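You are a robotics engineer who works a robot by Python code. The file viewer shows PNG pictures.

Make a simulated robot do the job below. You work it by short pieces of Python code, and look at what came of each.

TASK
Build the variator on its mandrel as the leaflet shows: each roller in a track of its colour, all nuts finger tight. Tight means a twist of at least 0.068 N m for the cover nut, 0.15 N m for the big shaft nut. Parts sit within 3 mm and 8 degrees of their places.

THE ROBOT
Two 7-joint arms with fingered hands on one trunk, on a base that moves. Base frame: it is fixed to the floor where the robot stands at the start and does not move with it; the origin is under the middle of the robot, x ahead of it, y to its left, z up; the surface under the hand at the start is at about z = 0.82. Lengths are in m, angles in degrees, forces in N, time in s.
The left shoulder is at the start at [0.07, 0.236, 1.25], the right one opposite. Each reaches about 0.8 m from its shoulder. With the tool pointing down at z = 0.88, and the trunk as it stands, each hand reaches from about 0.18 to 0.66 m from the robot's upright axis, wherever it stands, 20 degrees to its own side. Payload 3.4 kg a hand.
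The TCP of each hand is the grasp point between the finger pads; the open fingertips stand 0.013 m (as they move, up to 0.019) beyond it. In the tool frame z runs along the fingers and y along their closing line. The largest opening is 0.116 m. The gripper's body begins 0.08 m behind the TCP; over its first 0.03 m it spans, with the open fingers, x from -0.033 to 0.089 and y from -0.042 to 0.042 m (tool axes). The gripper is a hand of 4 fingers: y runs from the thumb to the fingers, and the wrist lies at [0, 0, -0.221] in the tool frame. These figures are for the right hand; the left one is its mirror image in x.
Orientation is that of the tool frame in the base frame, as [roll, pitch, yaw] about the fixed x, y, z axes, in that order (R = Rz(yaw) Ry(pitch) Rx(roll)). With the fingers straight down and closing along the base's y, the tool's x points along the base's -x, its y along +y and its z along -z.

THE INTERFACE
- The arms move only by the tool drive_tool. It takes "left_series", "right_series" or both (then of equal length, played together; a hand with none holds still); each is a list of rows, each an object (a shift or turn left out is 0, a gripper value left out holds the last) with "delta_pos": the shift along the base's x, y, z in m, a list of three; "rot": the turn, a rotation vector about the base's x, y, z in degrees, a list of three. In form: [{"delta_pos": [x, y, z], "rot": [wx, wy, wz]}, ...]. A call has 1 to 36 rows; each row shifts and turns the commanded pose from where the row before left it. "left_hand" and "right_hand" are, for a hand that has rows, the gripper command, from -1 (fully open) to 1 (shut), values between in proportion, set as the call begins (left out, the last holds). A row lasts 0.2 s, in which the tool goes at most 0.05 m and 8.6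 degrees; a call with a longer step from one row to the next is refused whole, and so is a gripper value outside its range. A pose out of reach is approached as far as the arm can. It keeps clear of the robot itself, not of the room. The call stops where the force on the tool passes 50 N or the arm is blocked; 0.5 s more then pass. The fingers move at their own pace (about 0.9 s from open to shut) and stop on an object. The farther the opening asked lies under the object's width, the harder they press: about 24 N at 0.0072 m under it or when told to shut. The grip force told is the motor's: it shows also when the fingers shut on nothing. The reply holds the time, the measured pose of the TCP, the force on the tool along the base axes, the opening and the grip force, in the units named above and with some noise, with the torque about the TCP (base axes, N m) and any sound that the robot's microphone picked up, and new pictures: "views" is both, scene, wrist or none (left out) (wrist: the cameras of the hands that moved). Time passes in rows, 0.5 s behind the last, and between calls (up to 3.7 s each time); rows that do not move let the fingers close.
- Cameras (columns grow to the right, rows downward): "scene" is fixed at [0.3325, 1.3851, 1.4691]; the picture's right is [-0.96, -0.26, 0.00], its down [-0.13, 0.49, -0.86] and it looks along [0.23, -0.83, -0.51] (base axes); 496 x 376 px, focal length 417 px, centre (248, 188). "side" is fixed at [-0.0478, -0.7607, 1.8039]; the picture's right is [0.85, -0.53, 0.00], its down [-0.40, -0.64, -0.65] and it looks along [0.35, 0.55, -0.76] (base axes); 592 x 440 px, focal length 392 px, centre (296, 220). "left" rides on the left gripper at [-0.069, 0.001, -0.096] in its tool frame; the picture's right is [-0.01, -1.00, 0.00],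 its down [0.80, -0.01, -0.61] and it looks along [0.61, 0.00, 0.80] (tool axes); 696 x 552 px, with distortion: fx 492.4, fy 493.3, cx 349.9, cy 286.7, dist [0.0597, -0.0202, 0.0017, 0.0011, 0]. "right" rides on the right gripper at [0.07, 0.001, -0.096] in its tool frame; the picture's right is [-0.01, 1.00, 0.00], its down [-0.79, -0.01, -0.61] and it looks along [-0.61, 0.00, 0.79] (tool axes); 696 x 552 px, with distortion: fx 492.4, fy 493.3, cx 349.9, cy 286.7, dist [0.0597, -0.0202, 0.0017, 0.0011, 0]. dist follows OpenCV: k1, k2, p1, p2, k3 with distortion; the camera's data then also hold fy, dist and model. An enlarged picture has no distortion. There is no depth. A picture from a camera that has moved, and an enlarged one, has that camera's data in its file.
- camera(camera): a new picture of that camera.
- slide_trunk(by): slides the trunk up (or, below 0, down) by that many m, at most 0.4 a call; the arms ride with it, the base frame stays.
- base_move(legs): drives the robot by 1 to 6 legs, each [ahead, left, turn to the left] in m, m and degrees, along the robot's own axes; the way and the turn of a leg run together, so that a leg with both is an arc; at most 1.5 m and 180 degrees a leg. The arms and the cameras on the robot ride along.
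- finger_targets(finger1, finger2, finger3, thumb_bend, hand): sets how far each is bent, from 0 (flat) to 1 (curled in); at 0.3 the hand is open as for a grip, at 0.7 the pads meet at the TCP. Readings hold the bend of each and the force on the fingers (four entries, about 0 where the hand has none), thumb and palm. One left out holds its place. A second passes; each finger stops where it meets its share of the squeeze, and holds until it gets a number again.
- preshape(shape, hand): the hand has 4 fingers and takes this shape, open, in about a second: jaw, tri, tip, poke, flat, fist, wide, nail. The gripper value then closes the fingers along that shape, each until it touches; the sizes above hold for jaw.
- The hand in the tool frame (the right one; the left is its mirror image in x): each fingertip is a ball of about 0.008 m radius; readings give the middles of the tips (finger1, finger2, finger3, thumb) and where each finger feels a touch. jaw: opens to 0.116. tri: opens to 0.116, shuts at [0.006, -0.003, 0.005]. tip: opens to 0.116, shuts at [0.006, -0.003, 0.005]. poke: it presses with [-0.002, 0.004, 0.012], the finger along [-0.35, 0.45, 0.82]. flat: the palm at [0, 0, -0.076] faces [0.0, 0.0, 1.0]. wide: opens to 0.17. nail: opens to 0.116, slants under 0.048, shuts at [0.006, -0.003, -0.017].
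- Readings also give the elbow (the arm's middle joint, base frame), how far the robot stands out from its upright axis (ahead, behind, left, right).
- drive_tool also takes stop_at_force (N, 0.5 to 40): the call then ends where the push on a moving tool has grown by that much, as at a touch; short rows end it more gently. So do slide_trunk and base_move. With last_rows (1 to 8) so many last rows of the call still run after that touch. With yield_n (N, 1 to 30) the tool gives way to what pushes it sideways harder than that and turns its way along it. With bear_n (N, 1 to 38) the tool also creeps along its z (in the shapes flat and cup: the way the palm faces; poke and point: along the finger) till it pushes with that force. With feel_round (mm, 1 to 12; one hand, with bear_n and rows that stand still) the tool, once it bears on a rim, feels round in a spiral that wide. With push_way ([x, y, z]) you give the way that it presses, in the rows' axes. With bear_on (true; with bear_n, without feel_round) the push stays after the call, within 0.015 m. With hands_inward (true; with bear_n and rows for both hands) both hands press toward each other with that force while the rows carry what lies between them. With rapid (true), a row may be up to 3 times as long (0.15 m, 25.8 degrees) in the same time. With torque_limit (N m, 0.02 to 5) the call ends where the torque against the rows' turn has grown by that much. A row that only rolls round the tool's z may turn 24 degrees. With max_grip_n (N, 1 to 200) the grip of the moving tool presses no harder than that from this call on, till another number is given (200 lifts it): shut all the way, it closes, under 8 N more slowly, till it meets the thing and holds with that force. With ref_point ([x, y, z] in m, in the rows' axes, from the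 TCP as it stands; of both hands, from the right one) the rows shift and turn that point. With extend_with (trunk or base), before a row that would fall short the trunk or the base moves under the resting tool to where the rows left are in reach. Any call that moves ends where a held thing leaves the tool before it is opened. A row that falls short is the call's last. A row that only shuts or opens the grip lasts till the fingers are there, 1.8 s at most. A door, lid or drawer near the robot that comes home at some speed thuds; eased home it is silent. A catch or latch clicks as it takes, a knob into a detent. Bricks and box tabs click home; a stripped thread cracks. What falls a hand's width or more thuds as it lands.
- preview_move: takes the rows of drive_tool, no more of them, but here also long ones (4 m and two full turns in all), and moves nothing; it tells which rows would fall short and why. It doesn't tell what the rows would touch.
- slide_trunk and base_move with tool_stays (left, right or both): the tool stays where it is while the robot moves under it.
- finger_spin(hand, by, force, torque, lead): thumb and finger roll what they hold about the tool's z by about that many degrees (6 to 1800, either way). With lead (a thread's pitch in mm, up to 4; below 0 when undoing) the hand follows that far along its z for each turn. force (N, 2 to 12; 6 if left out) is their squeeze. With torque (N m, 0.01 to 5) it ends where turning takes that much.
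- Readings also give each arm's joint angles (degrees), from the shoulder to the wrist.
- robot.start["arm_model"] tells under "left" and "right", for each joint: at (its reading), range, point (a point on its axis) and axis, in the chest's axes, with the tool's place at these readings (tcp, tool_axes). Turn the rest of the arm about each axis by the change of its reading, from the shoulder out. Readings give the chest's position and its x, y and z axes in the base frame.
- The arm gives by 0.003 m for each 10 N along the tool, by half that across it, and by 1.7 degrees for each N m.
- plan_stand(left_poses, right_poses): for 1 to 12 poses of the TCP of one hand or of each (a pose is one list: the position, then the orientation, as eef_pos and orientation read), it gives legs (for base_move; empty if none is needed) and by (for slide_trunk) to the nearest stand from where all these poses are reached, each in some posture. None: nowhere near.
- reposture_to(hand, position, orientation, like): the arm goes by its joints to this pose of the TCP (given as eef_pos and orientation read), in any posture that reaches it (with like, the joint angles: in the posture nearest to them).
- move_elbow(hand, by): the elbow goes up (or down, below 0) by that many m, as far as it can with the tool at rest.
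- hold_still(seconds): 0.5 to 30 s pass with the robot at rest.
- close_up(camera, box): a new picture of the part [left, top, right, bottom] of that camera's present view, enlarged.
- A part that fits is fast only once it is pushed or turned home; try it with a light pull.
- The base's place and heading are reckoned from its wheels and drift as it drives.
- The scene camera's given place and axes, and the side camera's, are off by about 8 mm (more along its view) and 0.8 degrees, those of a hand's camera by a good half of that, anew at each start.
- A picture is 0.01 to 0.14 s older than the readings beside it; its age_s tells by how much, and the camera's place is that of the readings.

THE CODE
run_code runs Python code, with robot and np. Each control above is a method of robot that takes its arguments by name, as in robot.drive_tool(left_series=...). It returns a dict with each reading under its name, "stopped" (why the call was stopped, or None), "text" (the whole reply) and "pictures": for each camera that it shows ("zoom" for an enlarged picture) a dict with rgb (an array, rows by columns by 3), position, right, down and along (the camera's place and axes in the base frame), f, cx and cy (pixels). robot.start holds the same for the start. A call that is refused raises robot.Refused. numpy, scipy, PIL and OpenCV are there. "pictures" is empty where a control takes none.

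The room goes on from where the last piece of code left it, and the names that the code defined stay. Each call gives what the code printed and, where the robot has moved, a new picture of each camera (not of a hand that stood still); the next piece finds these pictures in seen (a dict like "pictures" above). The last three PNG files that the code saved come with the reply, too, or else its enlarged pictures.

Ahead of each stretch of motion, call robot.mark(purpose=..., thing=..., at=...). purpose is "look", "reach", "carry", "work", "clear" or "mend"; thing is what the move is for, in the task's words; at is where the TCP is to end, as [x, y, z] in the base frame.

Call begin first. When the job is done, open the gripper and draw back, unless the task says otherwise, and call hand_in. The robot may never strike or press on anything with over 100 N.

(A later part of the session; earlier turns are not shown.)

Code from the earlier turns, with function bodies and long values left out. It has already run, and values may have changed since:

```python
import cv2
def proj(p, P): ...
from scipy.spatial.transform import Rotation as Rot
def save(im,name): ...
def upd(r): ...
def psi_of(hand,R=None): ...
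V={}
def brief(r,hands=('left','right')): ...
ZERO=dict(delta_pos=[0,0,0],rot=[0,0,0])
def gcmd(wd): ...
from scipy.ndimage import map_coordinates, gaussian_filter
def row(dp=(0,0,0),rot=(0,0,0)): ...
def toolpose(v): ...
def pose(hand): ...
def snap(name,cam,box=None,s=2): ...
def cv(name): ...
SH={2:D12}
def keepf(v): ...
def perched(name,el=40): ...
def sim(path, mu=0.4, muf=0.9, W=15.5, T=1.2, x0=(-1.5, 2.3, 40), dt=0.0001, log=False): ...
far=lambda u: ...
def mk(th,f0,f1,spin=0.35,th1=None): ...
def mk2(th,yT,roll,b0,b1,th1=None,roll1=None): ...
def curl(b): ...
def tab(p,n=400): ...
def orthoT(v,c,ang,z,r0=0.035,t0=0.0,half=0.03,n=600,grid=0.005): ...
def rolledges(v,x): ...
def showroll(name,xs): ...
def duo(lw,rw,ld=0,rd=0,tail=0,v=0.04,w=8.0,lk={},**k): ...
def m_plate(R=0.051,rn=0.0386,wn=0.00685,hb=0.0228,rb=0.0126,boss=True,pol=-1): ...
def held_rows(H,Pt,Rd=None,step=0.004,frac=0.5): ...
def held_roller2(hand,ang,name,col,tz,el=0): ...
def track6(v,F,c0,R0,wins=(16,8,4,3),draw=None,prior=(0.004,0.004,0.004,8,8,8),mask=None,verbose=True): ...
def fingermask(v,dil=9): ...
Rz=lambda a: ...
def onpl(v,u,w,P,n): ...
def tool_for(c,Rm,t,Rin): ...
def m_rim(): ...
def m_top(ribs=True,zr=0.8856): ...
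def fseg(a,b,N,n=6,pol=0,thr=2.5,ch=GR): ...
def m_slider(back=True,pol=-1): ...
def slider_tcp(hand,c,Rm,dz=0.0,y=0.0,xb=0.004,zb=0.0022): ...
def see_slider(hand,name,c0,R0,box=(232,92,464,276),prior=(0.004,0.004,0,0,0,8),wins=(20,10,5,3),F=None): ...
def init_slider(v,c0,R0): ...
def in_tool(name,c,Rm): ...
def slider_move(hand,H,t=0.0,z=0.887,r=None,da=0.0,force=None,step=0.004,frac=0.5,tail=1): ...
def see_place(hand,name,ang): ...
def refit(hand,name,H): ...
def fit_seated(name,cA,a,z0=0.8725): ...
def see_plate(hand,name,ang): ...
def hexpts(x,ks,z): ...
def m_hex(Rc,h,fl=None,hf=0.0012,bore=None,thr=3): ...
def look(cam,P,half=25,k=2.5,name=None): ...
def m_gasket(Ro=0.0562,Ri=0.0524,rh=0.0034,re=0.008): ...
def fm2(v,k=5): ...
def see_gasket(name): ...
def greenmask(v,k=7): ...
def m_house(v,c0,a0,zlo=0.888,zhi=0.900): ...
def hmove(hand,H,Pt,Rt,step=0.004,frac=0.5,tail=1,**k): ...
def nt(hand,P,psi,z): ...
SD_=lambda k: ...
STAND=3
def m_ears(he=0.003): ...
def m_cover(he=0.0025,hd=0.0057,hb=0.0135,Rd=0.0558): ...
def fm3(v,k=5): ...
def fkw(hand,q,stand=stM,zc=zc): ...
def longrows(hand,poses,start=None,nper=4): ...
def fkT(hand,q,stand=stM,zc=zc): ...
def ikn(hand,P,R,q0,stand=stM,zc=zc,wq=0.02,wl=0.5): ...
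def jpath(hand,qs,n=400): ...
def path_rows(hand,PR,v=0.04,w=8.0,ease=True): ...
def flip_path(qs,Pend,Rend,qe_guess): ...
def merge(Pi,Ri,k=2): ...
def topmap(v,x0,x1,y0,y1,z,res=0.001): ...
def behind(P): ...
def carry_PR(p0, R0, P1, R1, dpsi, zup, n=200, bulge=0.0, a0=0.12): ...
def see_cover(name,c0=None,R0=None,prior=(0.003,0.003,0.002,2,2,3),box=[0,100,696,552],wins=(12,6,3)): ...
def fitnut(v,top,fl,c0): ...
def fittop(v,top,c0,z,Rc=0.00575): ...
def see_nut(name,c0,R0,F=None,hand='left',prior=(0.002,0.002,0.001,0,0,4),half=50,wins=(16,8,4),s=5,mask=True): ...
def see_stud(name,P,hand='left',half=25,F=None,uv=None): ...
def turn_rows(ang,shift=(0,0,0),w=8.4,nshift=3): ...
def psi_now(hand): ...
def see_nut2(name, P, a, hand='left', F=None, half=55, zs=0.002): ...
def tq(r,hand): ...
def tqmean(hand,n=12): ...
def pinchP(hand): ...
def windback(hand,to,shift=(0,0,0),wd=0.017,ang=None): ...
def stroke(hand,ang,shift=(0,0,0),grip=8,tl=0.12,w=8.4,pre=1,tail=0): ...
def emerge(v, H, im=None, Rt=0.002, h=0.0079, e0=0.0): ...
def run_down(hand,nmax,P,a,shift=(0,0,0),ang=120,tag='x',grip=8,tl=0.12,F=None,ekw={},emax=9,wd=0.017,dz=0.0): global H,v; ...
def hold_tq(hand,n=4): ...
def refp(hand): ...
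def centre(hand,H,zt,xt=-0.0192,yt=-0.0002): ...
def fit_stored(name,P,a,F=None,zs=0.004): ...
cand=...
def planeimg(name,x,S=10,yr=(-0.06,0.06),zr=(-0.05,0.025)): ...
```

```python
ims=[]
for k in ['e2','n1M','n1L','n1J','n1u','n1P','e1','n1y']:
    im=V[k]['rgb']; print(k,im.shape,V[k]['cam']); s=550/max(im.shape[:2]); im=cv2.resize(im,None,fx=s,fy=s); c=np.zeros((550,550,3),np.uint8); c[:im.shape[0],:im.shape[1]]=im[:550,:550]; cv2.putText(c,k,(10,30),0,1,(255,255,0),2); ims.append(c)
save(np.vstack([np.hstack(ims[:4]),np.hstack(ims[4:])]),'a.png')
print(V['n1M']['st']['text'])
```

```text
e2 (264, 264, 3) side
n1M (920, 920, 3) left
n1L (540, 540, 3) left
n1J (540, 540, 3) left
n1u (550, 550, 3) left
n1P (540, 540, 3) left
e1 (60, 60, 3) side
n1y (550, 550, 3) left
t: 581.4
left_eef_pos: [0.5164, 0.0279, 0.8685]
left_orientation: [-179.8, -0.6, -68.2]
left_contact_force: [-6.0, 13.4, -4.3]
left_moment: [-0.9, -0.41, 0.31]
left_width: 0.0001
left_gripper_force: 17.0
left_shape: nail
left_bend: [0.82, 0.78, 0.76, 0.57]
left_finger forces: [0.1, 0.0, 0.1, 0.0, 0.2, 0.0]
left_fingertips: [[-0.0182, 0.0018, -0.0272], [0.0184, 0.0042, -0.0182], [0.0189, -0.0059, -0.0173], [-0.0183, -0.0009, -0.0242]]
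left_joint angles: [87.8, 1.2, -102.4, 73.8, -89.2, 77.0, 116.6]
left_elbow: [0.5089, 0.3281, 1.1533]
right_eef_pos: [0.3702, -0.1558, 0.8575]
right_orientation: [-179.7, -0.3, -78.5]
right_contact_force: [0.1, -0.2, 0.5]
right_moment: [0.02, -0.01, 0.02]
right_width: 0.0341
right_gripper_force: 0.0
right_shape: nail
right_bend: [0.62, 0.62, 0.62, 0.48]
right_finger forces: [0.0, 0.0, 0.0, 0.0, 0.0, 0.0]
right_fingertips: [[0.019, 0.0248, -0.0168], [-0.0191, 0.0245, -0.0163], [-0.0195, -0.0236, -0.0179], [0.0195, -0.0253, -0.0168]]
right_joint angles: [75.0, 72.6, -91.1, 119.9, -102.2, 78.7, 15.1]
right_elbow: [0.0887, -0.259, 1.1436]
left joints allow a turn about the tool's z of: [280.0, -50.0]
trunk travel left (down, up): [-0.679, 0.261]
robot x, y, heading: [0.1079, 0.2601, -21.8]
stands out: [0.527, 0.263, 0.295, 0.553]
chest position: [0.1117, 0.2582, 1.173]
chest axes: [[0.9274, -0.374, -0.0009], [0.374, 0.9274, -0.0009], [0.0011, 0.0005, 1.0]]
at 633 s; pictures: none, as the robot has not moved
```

View /workdir/runs/start0/a.png

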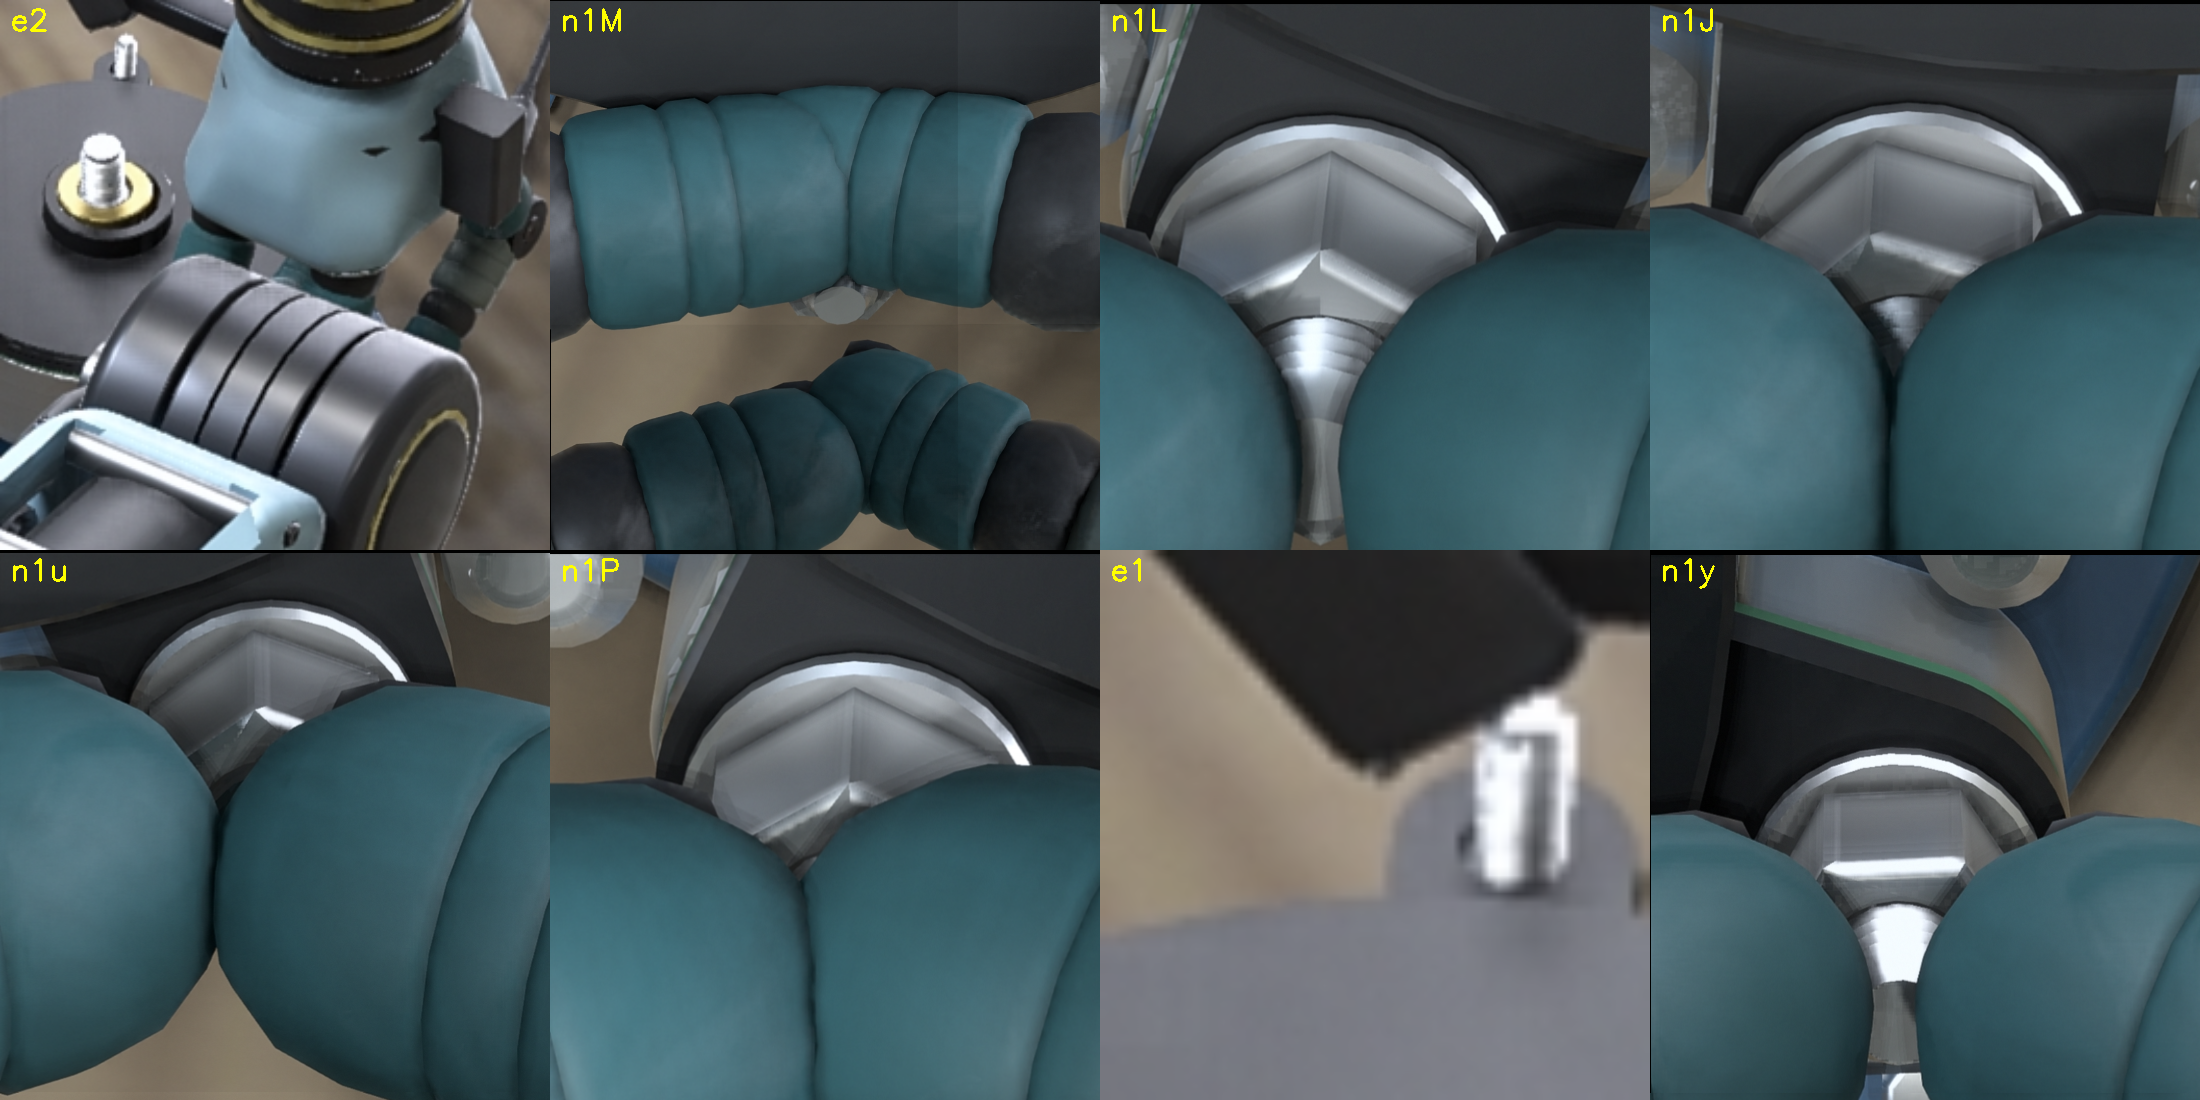

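```python
PN=np.array([0.5107,0.0417,0.890])
robot.mark(purpose='mend',thing='cover nut 1',at=[0.5215,0.026,0.9005])
p,R=pose('left')
r=upd(robot.drive_tool(left_series=[row((0,0,0.004)),row((0,0,0.012)),row((0,0,0.014))],left_hand=gcmd(0.02),max_grip_n=200)); brief(r,('left',))
r=upd(robot.preshape(shape='tip',hand='left')); brief(r,('left',)); print(r['left_fingertips'])
v,im,H=see_nut2('n1T',PN,19); print(H['P'],H['a'])
save(im,'a.png')
```

```text
left [0.52, 0.0255, 0.9132] [180.0, 0.3, -55.7] psi -55.7 F [-0.1, -0.3, -0.1] M [-0.03, 0.01, 0.04] w 0.0202 gf 0.1 q [91.6, 2.0, -98.9, 74.2, -85.9, 82.0, 128.1]
  > left joints allow a turn about the tool's z of: [300.0, -40.0]
left [0.5198, 0.0252, 0.9132] [179.9, 0.3, -55.7] psi -55.7 F [0.5, 0.6, 0.3] M [0.03, 0.0, -0.03] w 0.1139 gf 0.0 q [91.6, 1.9, -98.9, 74.1, -85.8, 82.0, 128.0]
[[-0.0187, 0.0629, 0.0057], [0.019, 0.0628, 0.0045], [0.0191, -0.0631, 0.0052], [-0.019, -0.0649, 0.0046]]
track6 [0.5109 0.0428 0.891 ] ang 15.6 lean(x,y) 0.0 0.0 inl 78/86 med 0.39
in tool [-19.1  -1.3  22.1]
[0.5109 0.0428 0.891 ] 15.645585014270885
at 635 s; pictures: scene, left, side, a.png
```

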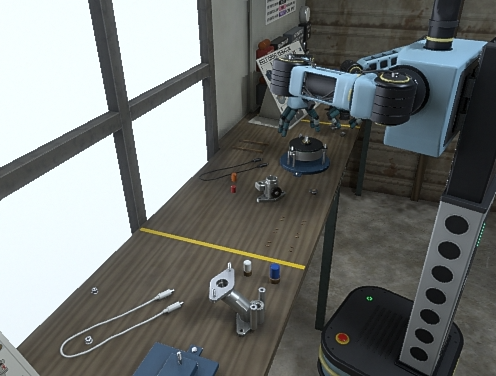

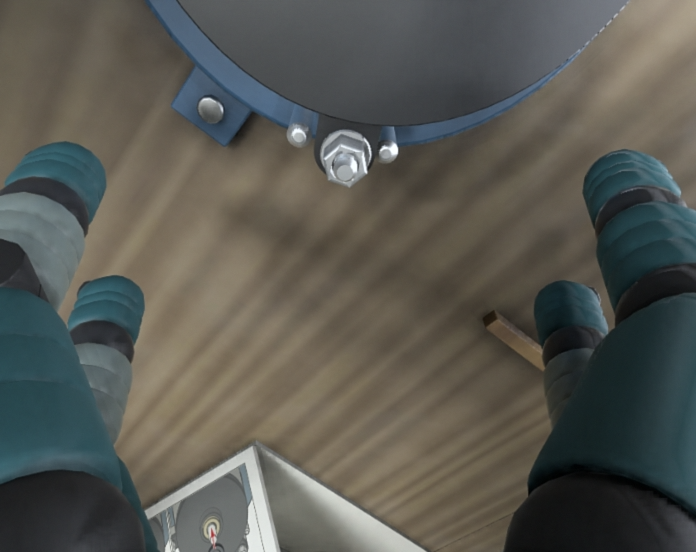

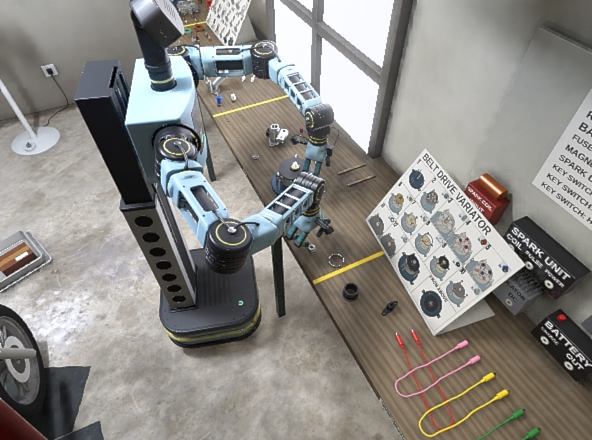

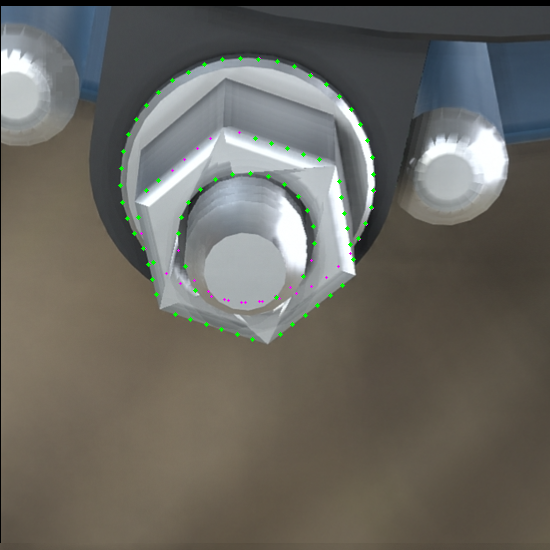

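```python
d=centre('left',H,0.0101,xt=-0.0192,yt=0.0); print(d)
rows=[row((d[0]/2,d[1]/2,0))]*2+[ZERO]*2+[row((0,0,d[2]/3))]*3+[ZERO]
r=upd(robot.drive_tool(left_series=rows,left_hand=gcmd(0.012),stop_at_force=2.5)); brief(r,('left',)); print(r['left_fingertips'],r['left_finger forces'])
v,im,H=see_nut2('n1U',H['P'],H['a']); print(H['P'],H['a'])
save(im,'a.png')
```

```text
[ 0.0011  0.0006 -0.012 ]
left [0.5216, 0.0254, 0.9013] [179.9, 0.3, -55.7] psi -55.7 F [0.9, 0.0, 0.7] M [0.0, 0.04, 0.02] w 0.0121 gf 0.1 q [90.5, 1.7, -99.7, 73.6, -86.6, 80.8, 127.8]
  > left joints allow a turn about the tool's z of: [300.0, -40.0]
[[-0.0193, 0.0134, 0.0051], [0.0183, 0.013, 0.005], [0.0191, -0.0145, 0.0053], [-0.0194, -0.0134, 0.0051]] [0.0, 0.0, 0.0, 0.1, 0.0, 0.0]
track6 [0.5117 0.0425 0.891 ] ang 15.6 lean(x,y) 0.0 0.0 inl 69/73 med 0.47
in tool [-19.6  -0.7   9.8]
[0.5117 0.0425 0.891 ] 15.556708659357579
at 639 s; pictures: scene, left, side, a.png
```

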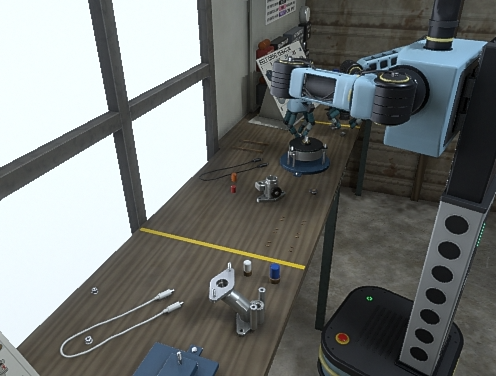

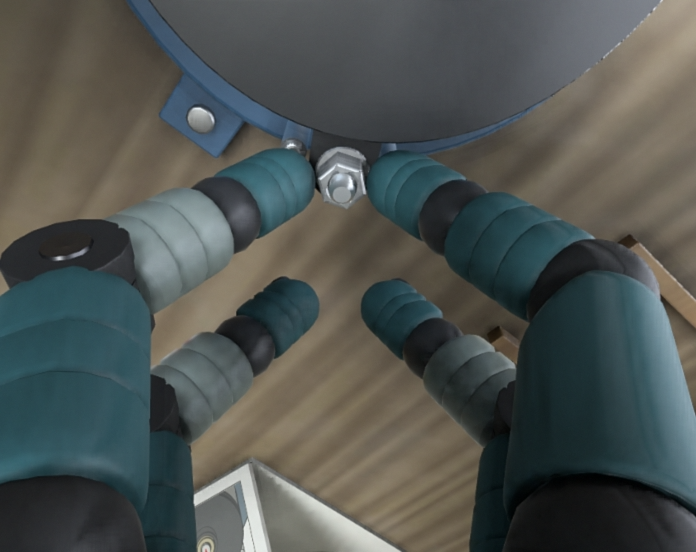

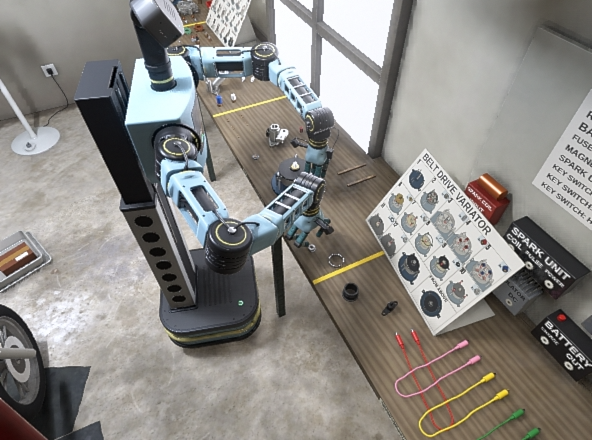

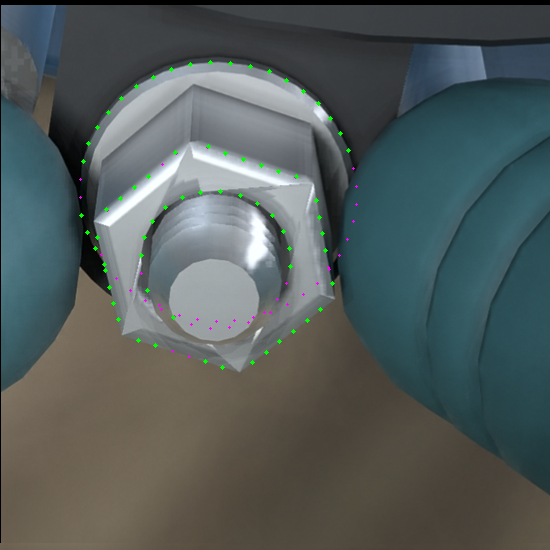

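```python
robot.mark(purpose='work',thing='cover nut 1',at=[0.5216,0.0254,0.9005])
def rd(r,hand='left'):
    t,F=tq(r,hand); Fm=r.get(hand+'_mean force')
    print('t %.1f'%r['t'],r[hand+'_eef_pos'],'psi %.1f'%(psi_of(hand,Rot.from_euler('xyz',r[hand+'_orientation'],degrees=True))%360),'F',r[hand+'_contact_force'],'mean',Fm,'tq %.3f'%t,'w',r[hand+'_width'],'gf',r[hand+'_gripper_force'],'ff',r[hand+'_finger forces'],'\n   tips',r[hand+'_fingertips'][0],r[hand+'_fingertips'][3],'touch',r.get(hand+'_touch'),r['stopped'] or '')
r=upd(robot.drive_tool(left_series=[ZERO,ZERO],left_hand=gcmd(0.0065))); rd(r)
v,im,H2=see_nut2('n1V',H['P'],H['a']); save(im,'a.png')
```

```text
t 640.0 [0.5206, 0.0252, 0.904] psi 304.3 F [1.0, -2.9, 10.7] mean [1.5, -3.08, 7.16] tq -0.005 w 0.0066 gf 0.2 ff [0.0, 0.1, 0.1, 0.1, 0.1, 0.1] 
   tips [-0.019, 0.0061, 0.0017] [-0.0188, -0.0088, 0.0037] touch None 
track6 [0.5105 0.041  0.8915] ang 13.0 lean(x,y) 0.0 0.0 inl 21/21 med 0.29
in tool [-19.5   0.4  12.9]
at 640 s; pictures: scene, left, side, a.png
```

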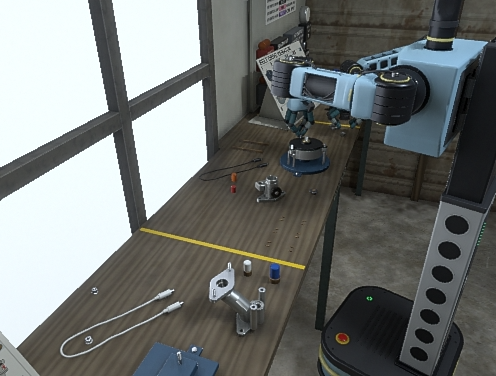

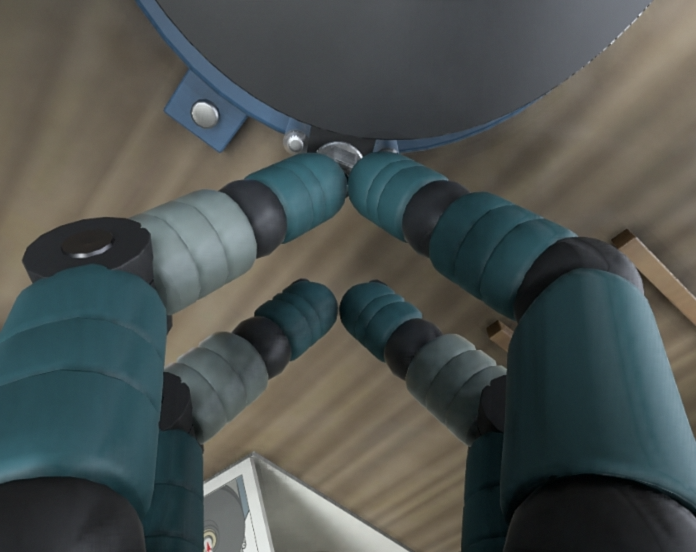

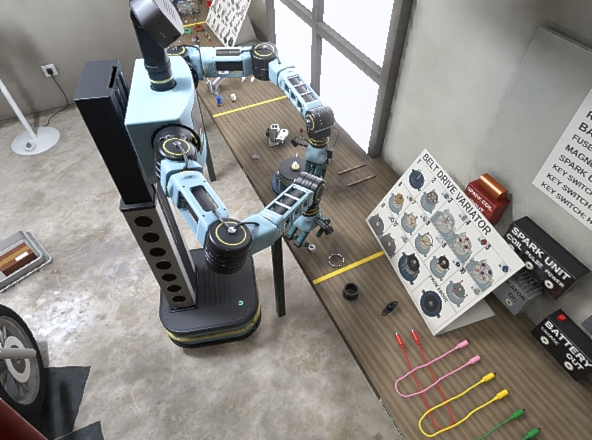

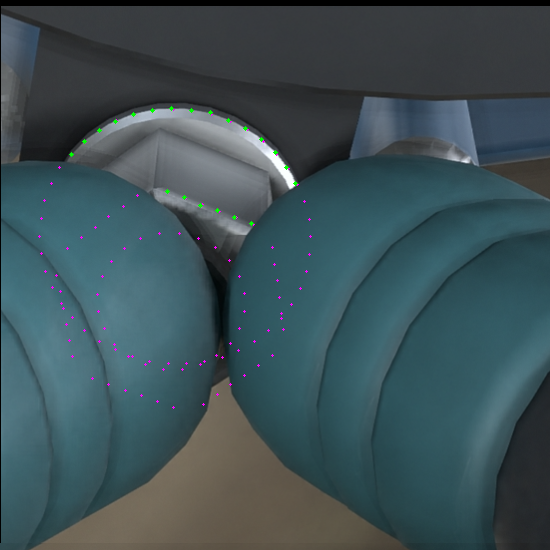

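```python
print(r['text'][:900])
for i in range(4):
    q=upd(robot.hold_still(seconds=0.5))
    print(q['t'],q['left_eef_pos'],q['left_contact_force'],q['left_mean force'],q['left_moment'],q['left_finger forces'],q['left_gripper_force'],q['left_width'],q['left_bend'],'\n  ',q['left_fingertips'],q.get('left_touch'))
save(np.vstack([look('scene',PN+[0,0,0.02],half=22,k=3),look('side',PN+[0,0,0.02],half=22,k=3)]),'a.png')
```

```text
t: 640.0
left_eef_pos: [0.5206, 0.0252, 0.904]
left_orientation: [179.7, 0.3, -55.7]
left_contact_force: [1.0, -2.9, 10.7]
left_mean force: [1.5, -3.08, 7.16]
left_moment: [0.08, 0.13, 0.01]
left_width: 0.0066
left_gripper_force: 0.2
left_shape: tip
left_bend: [0.71, 0.7, 0.7, 0.67]
left_finger forces: [0.0, 0.1, 0.1, 0.1, 0.1, 0.1]
left_fingertips: [[-0.019, 0.0061, 0.0017], [0.0199, 0.0082, 0.0041], [0.019, -0.0082, 0.0027], [-0.0188, -0.0088, 0.0037]]
left_joint angles: [90.7, 1.5, -99.3, 73.1, -86.2, 81.4, 127.5]
left_elbow: [0.5104, 0.3293, 1.172]
right_eef_pos: [0.3709, -0.1572, 0.856]
right_orientation: [-179.8, -0.4, -78.6]
right_contact_force: [-0.1, 0.3, 0.3]
right_mean force: [-0.2, -0.14, -0.25]
right_moment: [0.0, 0.03, 0.02]
right_width: 0.0341
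right_gripper_force: 0.1
right_shape: nail
right_bend: [0.62, 0.62, 0.62, 0.48]
right_finger forces: [0.0, 0.1, 0.1, 0.0, 0.0, 0.0]
640.6 [0.5204, 0.026, 0.9018] [2.3, -2.2, 6.3] [1.57, -3.03, 7.45] [0.07, 0.08, 0.0] [0.1, 0.0, 0.0, 0.1, 0.0, 0.0] 1.5 0.0049 [0.68, 0.69, 0.69, 0.68] 
   [[-0.0194, 0.0106, 0.005], [0.0197, 0.0099, 0.005], [0.019, -0.0096, 0.0041], [-0.0187, -0.0106, 0.0045]] None
641.3 [0.5209, 0.0266, 0.9018] [1.5, -1.6, 5.1] [1.14, -1.62, 3.94] [0.04, 0.04, 0.01] [0.0, 0.1, 0.1, 0.1, 0.0, 0.0] 0.5 0.0052 [0.67, 0.68, 0.69, 0.68] 
   [[-0.0188, 0.0114, 0.0045], [0.0197, 0.0099, 0.005], [0.0197, -0.01, 0.0042], [-0.0187, -0.0106, 0.0045]] None
641.9 [0.5209, 0.0266, 0.9017] [1.4, -1.6, 6.1] [1.23, -1.25, 3.43] [0.08, 0.06, 0.04] [0.1, 0.1, 0.0, 0.1, 0.1, 0.1] 0.8 0.0056 [0.67, 0.68, 0.69, 0.68] 
   [[-0.0188, 0.0114, 0.0045], [0.0197, 0.0099, 0.005], [0.0197, -0.01, 0.0042], [-0.0187, -0.0106, 0.0045]] None
642.5 [0.5208, 0.0266, 0.9018] [0.9, -1.8, 5.9] [0.95, -1.37, 3.56] [0.07, 0.06, 0.04] [0.0, 0.0, 0.1, 0.1, 0.1, 0.0] 1.0 0.0056 [0.67, 0.68, 0.69, 0.68] 
   [[-0.0188, 0.0114, 0.0045], [0.0197, 0.0099, 0.005], [0.0197, -0.01, 0.0042], [-0.0187, -0.0106, 0.0045]] None
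at 644 s; pictures: scene, left, side, a.png
```

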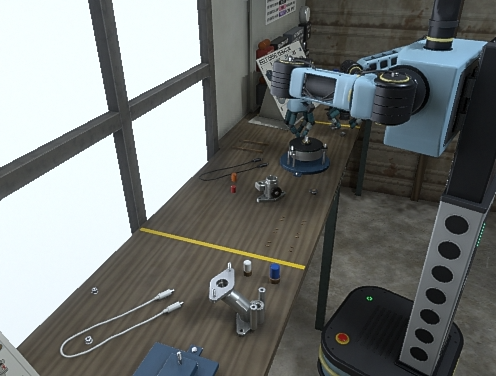

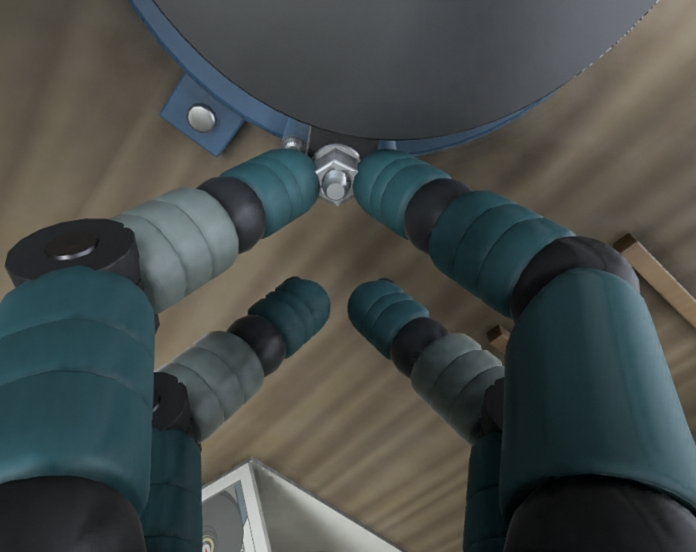

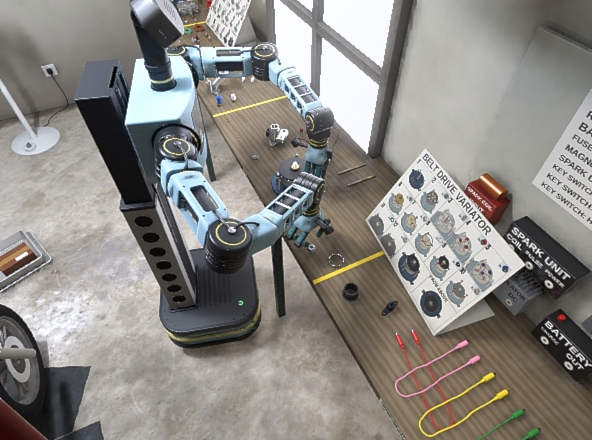

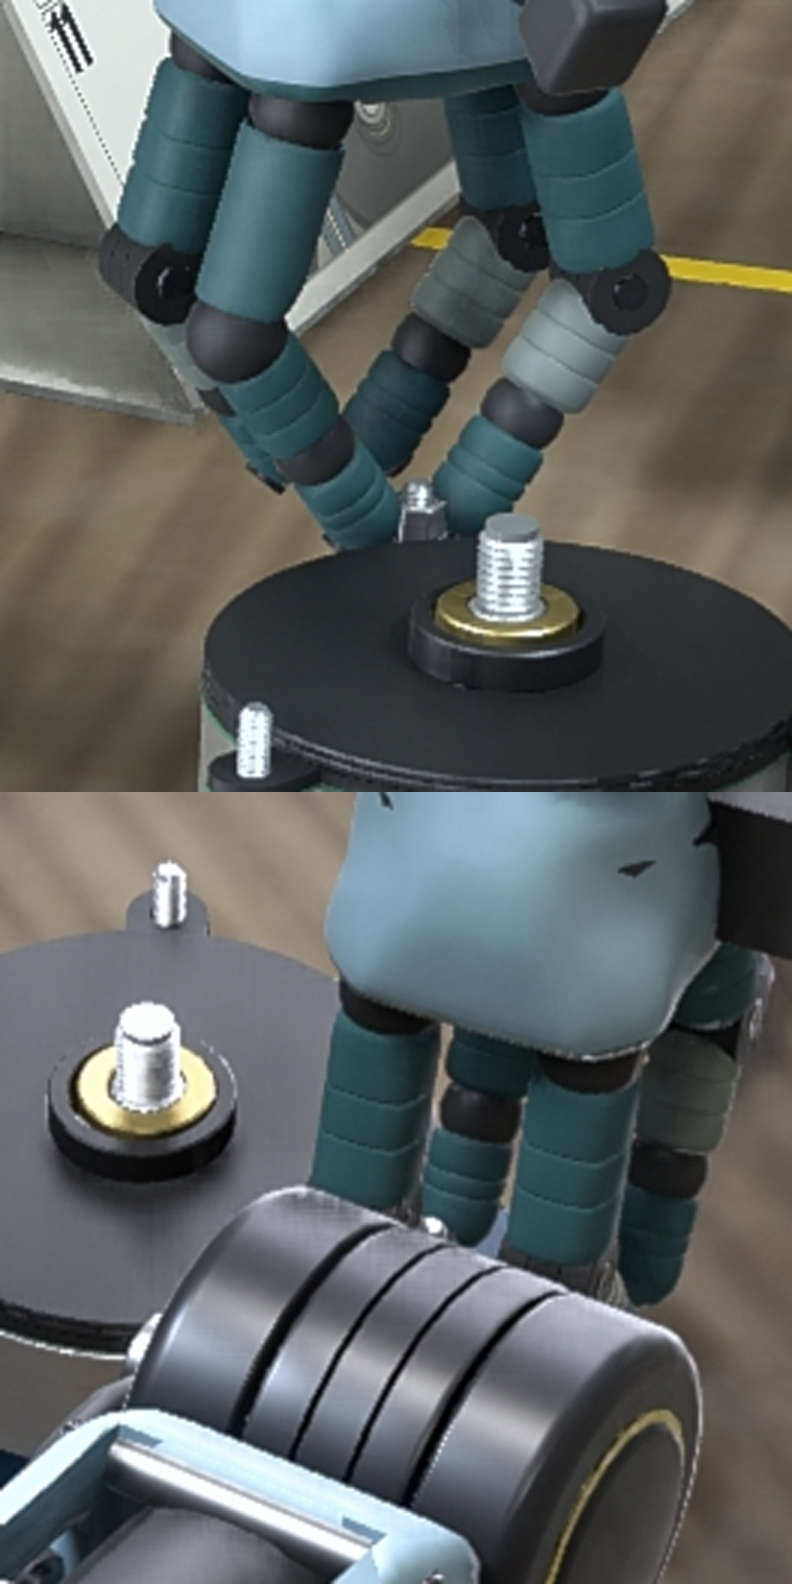

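```python
ser=[]
for i in range(6):
    q=upd(robot.hold_still(seconds=0.5+0.013*i))
    z=robot.close_up(camera='left',box=[280,120,396,212])['pictures']['zoom']; ser.append(z['rgb'])
    print(q['t'],z.get('age_s'),q['left_eef_pos'],q['left_contact_force'],q['left_mean force'],q['left_finger forces'],q['left_gripper_force'],q['left_width'],q['left_fingertips'][0],q['left_fingertips'][3],q.get('left_touch'))
print(ser[0].shape)
save(np.vstack([np.hstack(ser[:3]),np.hstack(ser[3:])]),'a.png')
```

```text
648.5 0.056 [0.5208, 0.0265, 0.9017] [1.0, -0.8, 3.6] [1.05, -1.36, 3.66] [0.0, 0.0, 0.0, 0.1, 0.0, 0.0] 0.3 0.0056 [-0.0188, 0.0114, 0.0045] [-0.0187, -0.0106, 0.0045] None
649.3 0.03 [0.5208, 0.0265, 0.9018] [2.4, -1.7, 5.4] [1.15, -1.55, 3.56] [0.0, 0.1, 0.0, 0.0, 0.1, 0.0] 0.7 0.0056 [-0.0188, 0.0114, 0.0045] [-0.0187, -0.0106, 0.0045] None
650.2 0.037 [0.5208, 0.0265, 0.9017] [2.2, -1.3, 5.2] [1.37, -0.95, 4.03] [0.0, 0.1, 0.1, 0.1, 0.1, 0.0] 0.4 0.0057 [-0.0188, 0.0114, 0.0045] [-0.0187, -0.0106, 0.0045] None
651.0 0.034 [0.5208, 0.0265, 0.9018] [0.9, -0.6, 2.4] [0.97, -1.23, 3.76] [0.0, 0.0, 0.0, 0.1, 0.0, 0.0] 0.4 0.0056 [-0.0188, 0.0114, 0.0045] [-0.0187, -0.0106, 0.0045] None
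651.9 0.032 [0.5208, 0.0265, 0.9017] [1.0, -1.9, 3.2] [1.15, -1.7, 3.77] [0.0, 0.0, 0.0, 0.0, 0.0, 0.1] 0.3 0.0056 [-0.0188, 0.0114, 0.0045] [-0.0187, -0.0106, 0.0045] None
652.9 0.029 [0.5208, 0.0265, 0.9018] [0.1, -0.9, 4.3] [1.19, -1.31, 3.46] [0.0, 0.0, 0.1, 0.0, 0.1, 0.0] 0.8 0.0056 [-0.0188, 0.0114, 0.0045] [-0.0187, -0.0106, 0.0045] None
(549, 696, 3)
at 653 s; pictures: scene, side
```

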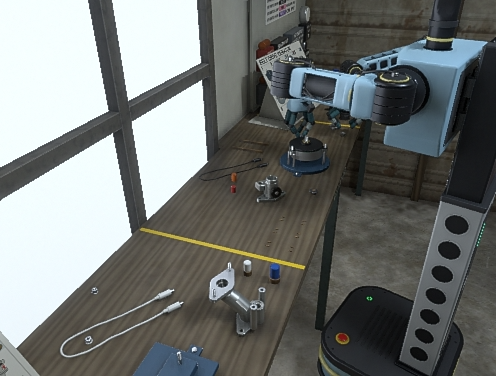

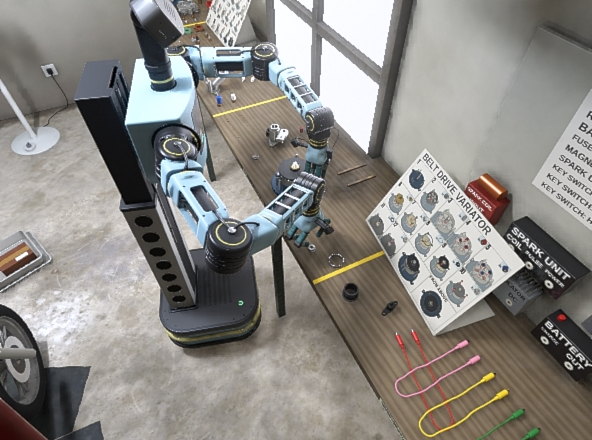

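```python
def shift_of(a,b,box):
    x0,y0,x1,y1=box; A=cv2.cvtColor(a,cv2.COLOR_RGB2GRAY).astype(np.float32); B=cv2.cvtColor(b,cv2.COLOR_RGB2GRAY).astype(np.float32)
    A=gaussian_filter(A,1.5); B=gaussian_filter(B,1.5); T=A[y0:y1,x0:x1]; m=cv2.matchTemplate(B[max(0,y0-20):y1+20,max(0,x0-20):x1+20],T,cv2.TM_CCOEFF_NORMED); j,i=np.unravel_index(m.argmax(),m.shape)
    f=lambda l,c,r:(l-r)/(2*(l-2*c+r))
    try: return np.round([i+f(*m[j,i-1:i+2])-min(20,x0),j+f(*m[j-1:j+2,i])-min(20,y0)],1)
    except: return None
save(np.vstack([np.hstack(ser[:3]),np.hstack(ser[3:])]),'b.png')
for s in ser[1:]:
    print('nut',shift_of(ser[0],s,(250,300,420,500)),'flange',shift_of(ser[0],s,(250,130,430,260)),'pin',shift_of(ser[0],s,(25,70,160,170)),'padL',shift_of(ser[0],s,(30,200,220,450)),'padR',shift_of(ser[0],s,(450,200,660,480)))
```

```text
nut [ 0.1 -0.8] flange [ 0.2 -0.8] pin [ 0.4 -0.9] padL [ 0.1 -0.7] padR [ 0.3 -0.6]
nut [-0.6 -0.4] flange [-0.6 -0.5] pin [-0.1 -0.8] padL [-0.3 -0.2] padR [-0.1  0. ]
nut [-0.6 -2.1] flange [-0.7 -1.8] pin [ 0.2 -1.6] padL [-0.4 -1.5] padR [ 0.3 -1. ]
nut [-1.1  0.2] flange [-1.3  0.3] pin [-0.9 -0.2] padL [-0.6 -0.5] padR [-0.4  0.9]
nut [-0.9  0. ] flange [-1. -0.] pin [-0.7 -0.5] padL [-0.3 -0.1] padR [-0.5  0.3]
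at 653 s; pictures: none, as the robot has not moved
```

View /workdir/runs/start0/b.png

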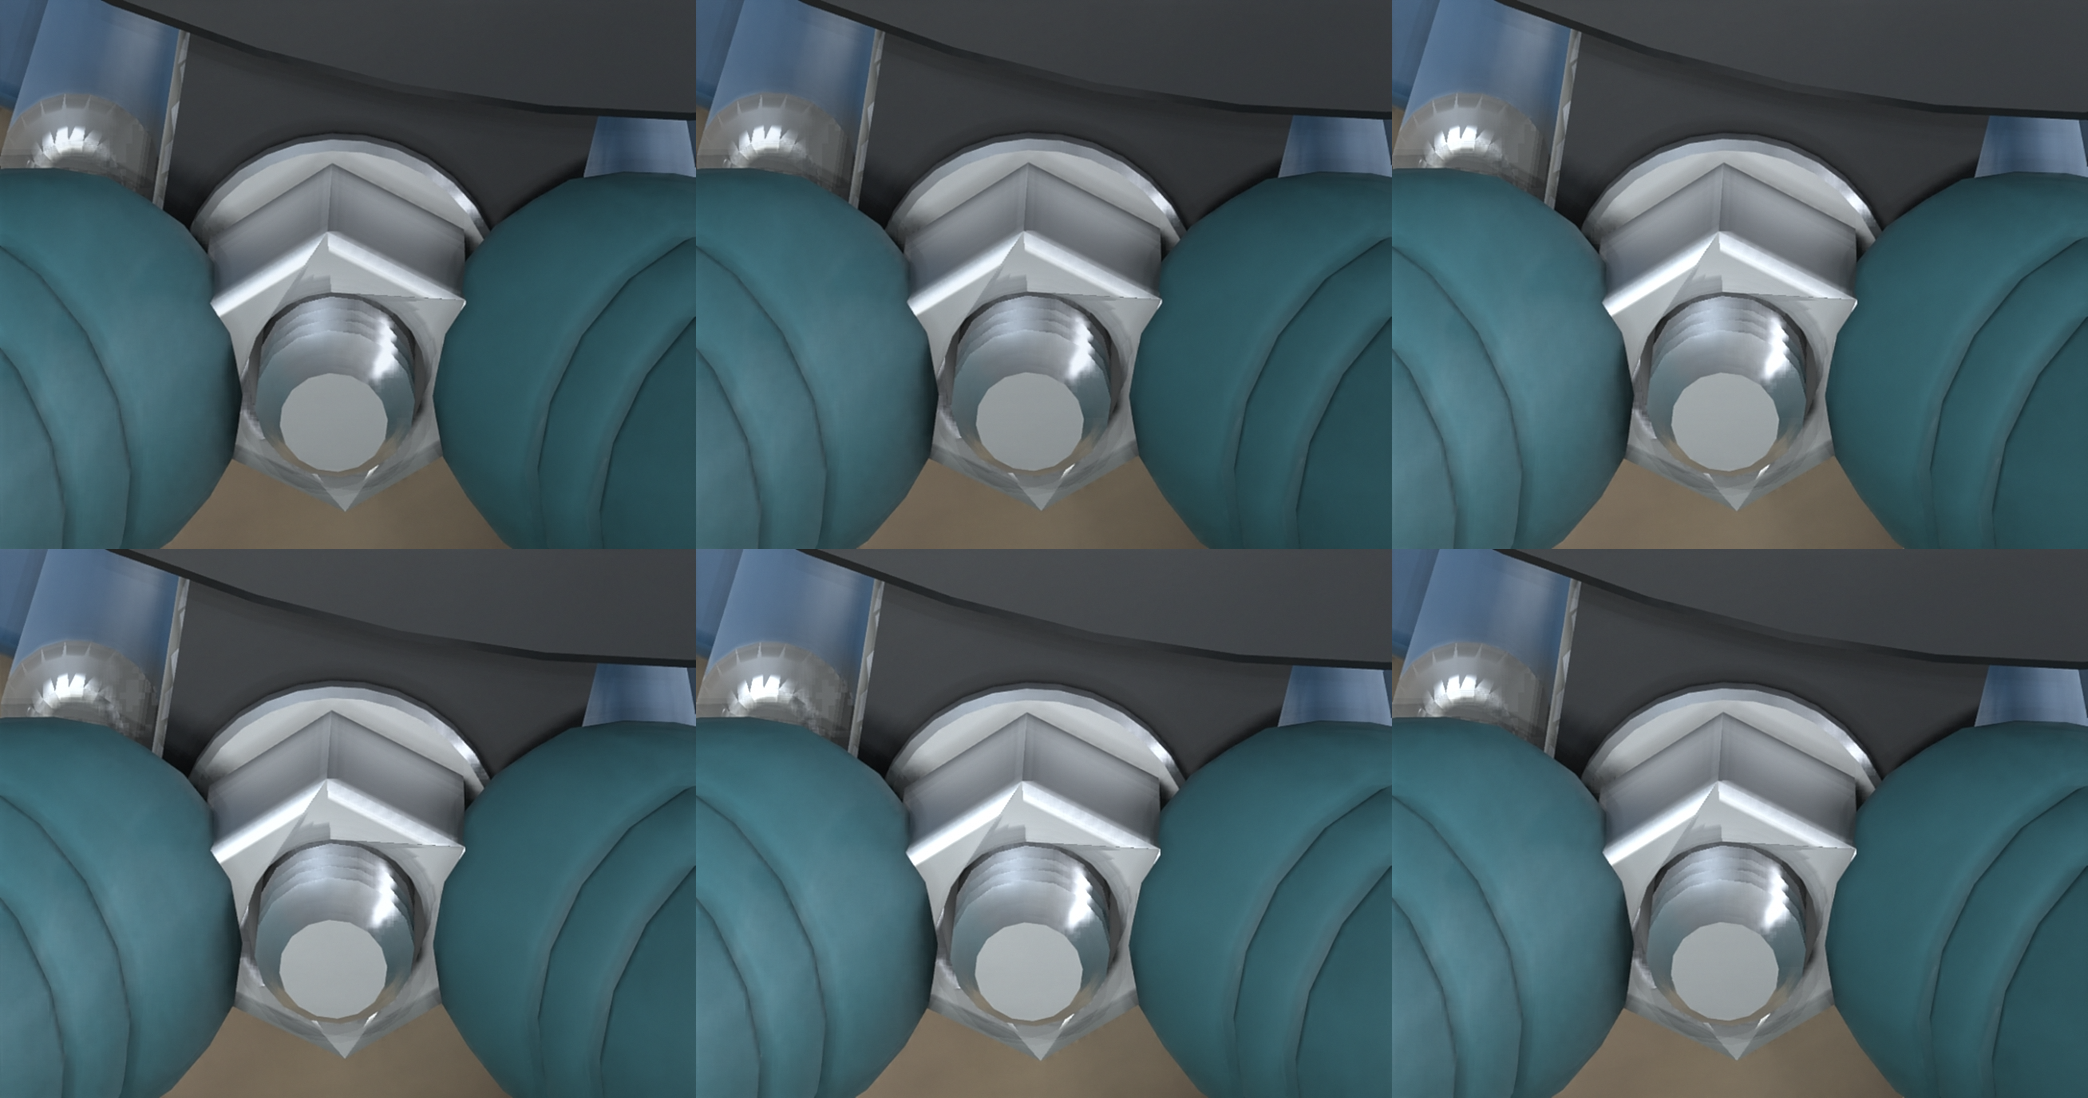

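```python
v,im0,H=see_nut2('n1W',PN,7); print(H['a'])
r=upd(robot.drive_tool(left_series=[row((0,0,-0.0015))]+turn_rows(-15,w=6)+[ZERO]*2,ref_point=refp('left'))); rd(r)
v,im,H=see_nut2('n1X',H['P'],H['a']-8); print(H['a']); save(np.hstack([im0,im]),'a.png')
```

```text
track6 [0.5094 0.0425 0.8908] ang 7.5 lean(x,y) 0.0 0.0 inl 43/45 med 0.29
in tool [-19.8   0.7  11.2]
7.484881838156177
t 659.9 [0.5173, 0.0231, 0.9011] psi 289.2 F [1.0, -2.7, 3.7] mean [1.42, -3.12, 5.69] tq -0.019 w 0.0058 gf 0.0 ff [0.0, 0.0, 0.1, 0.0, 0.0, 0.0] 
   tips [-0.0188, 0.0117, 0.0048] [-0.0187, -0.0106, 0.0045] touch None 
track6 [0.5109 0.0424 0.8911] ang -0.3 lean(x,y) 0.0 0.0 inl 47/49 med 0.51
in tool [-20.5   0.7  10.6]
-0.3296695582370981
at 661 s; pictures: scene, left, side, a.png
```

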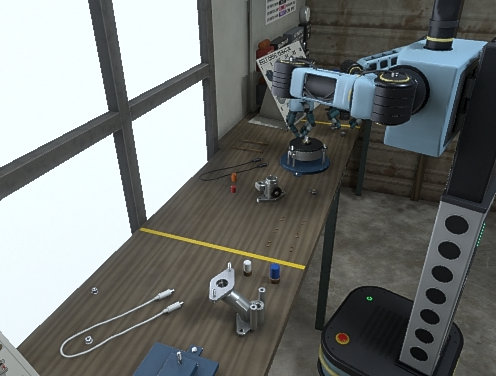

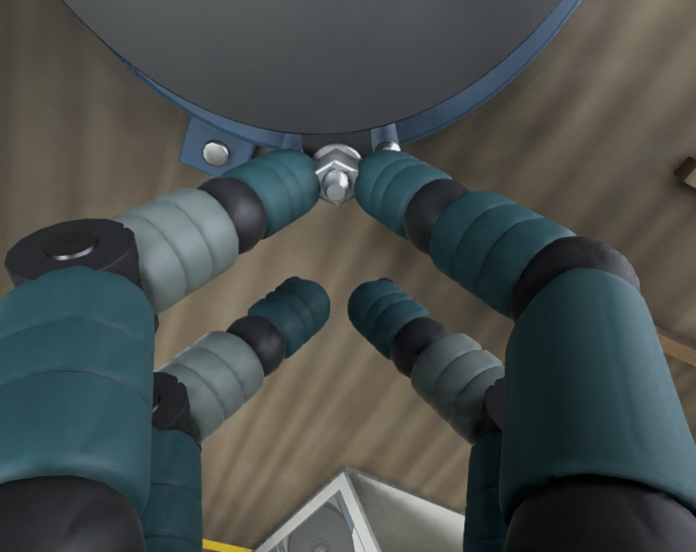

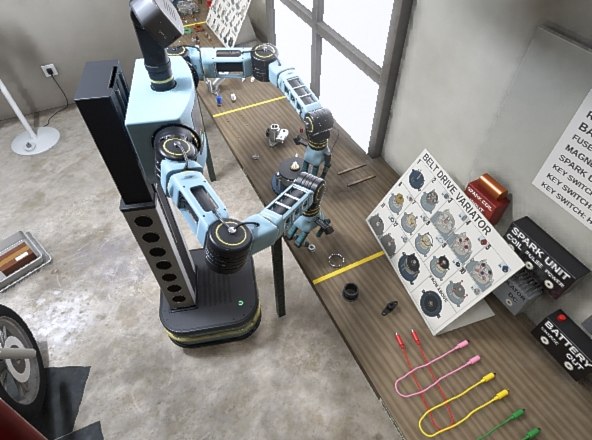

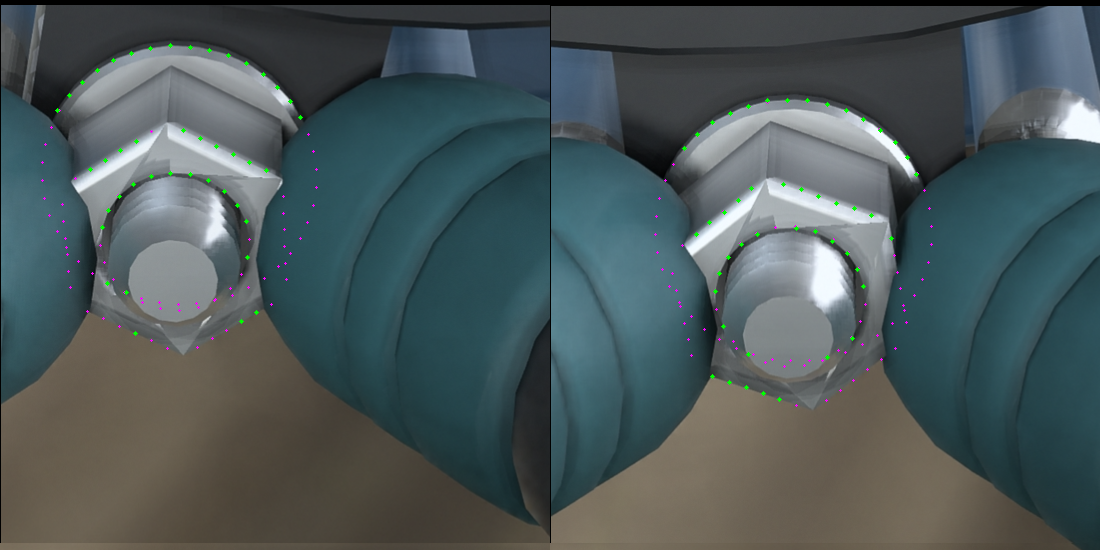

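```python
p,R=pose('left'); sh=R.apply([-0.0015,0,0])*-1; print(sh)
def rad(r,hand='left'):
    R=Rot.from_euler('xyz',r[hand+'_orientation'],degrees=True); F=r.get(hand+'_mean force',r[hand+'_contact_force']); print('   force in tool',R.inv().apply(F).round(1))
r=upd(robot.drive_tool(left_series=[row(sh)]+[ZERO]*3,ref_point=refp('left'))); rd(r); rad(r)
v,im0,H=see_nut2('n1Y',H['P'],H['a']); print(H['a']); save(im0,'a.png')
```

```text
[ 0.0005 -0.0014 -0.    ]
t 666.0 [0.5174, 0.0229, 0.9016] psi 289.2 F [0.6, -2.6, 5.9] mean [0.31, -1.75, 4.23] tq -0.036 w 0.0056 gf 0.7 ff [0.0, 0.0, 0.0, 0.0, 0.0, 0.0] 
   tips [-0.0189, 0.012, 0.0047] [-0.0187, -0.0106, 0.0045] touch None 
   force in tool [ 1.7  0.3 -4.2]
track6 [0.5109 0.0424 0.8902] ang -9.7 lean(x,y) 0.0 0.0 inl 43/49 med 0.49
in tool [-21.    0.6  11. ]
-9.739429534282635
at 667 s; pictures: scene, side, a.png
```

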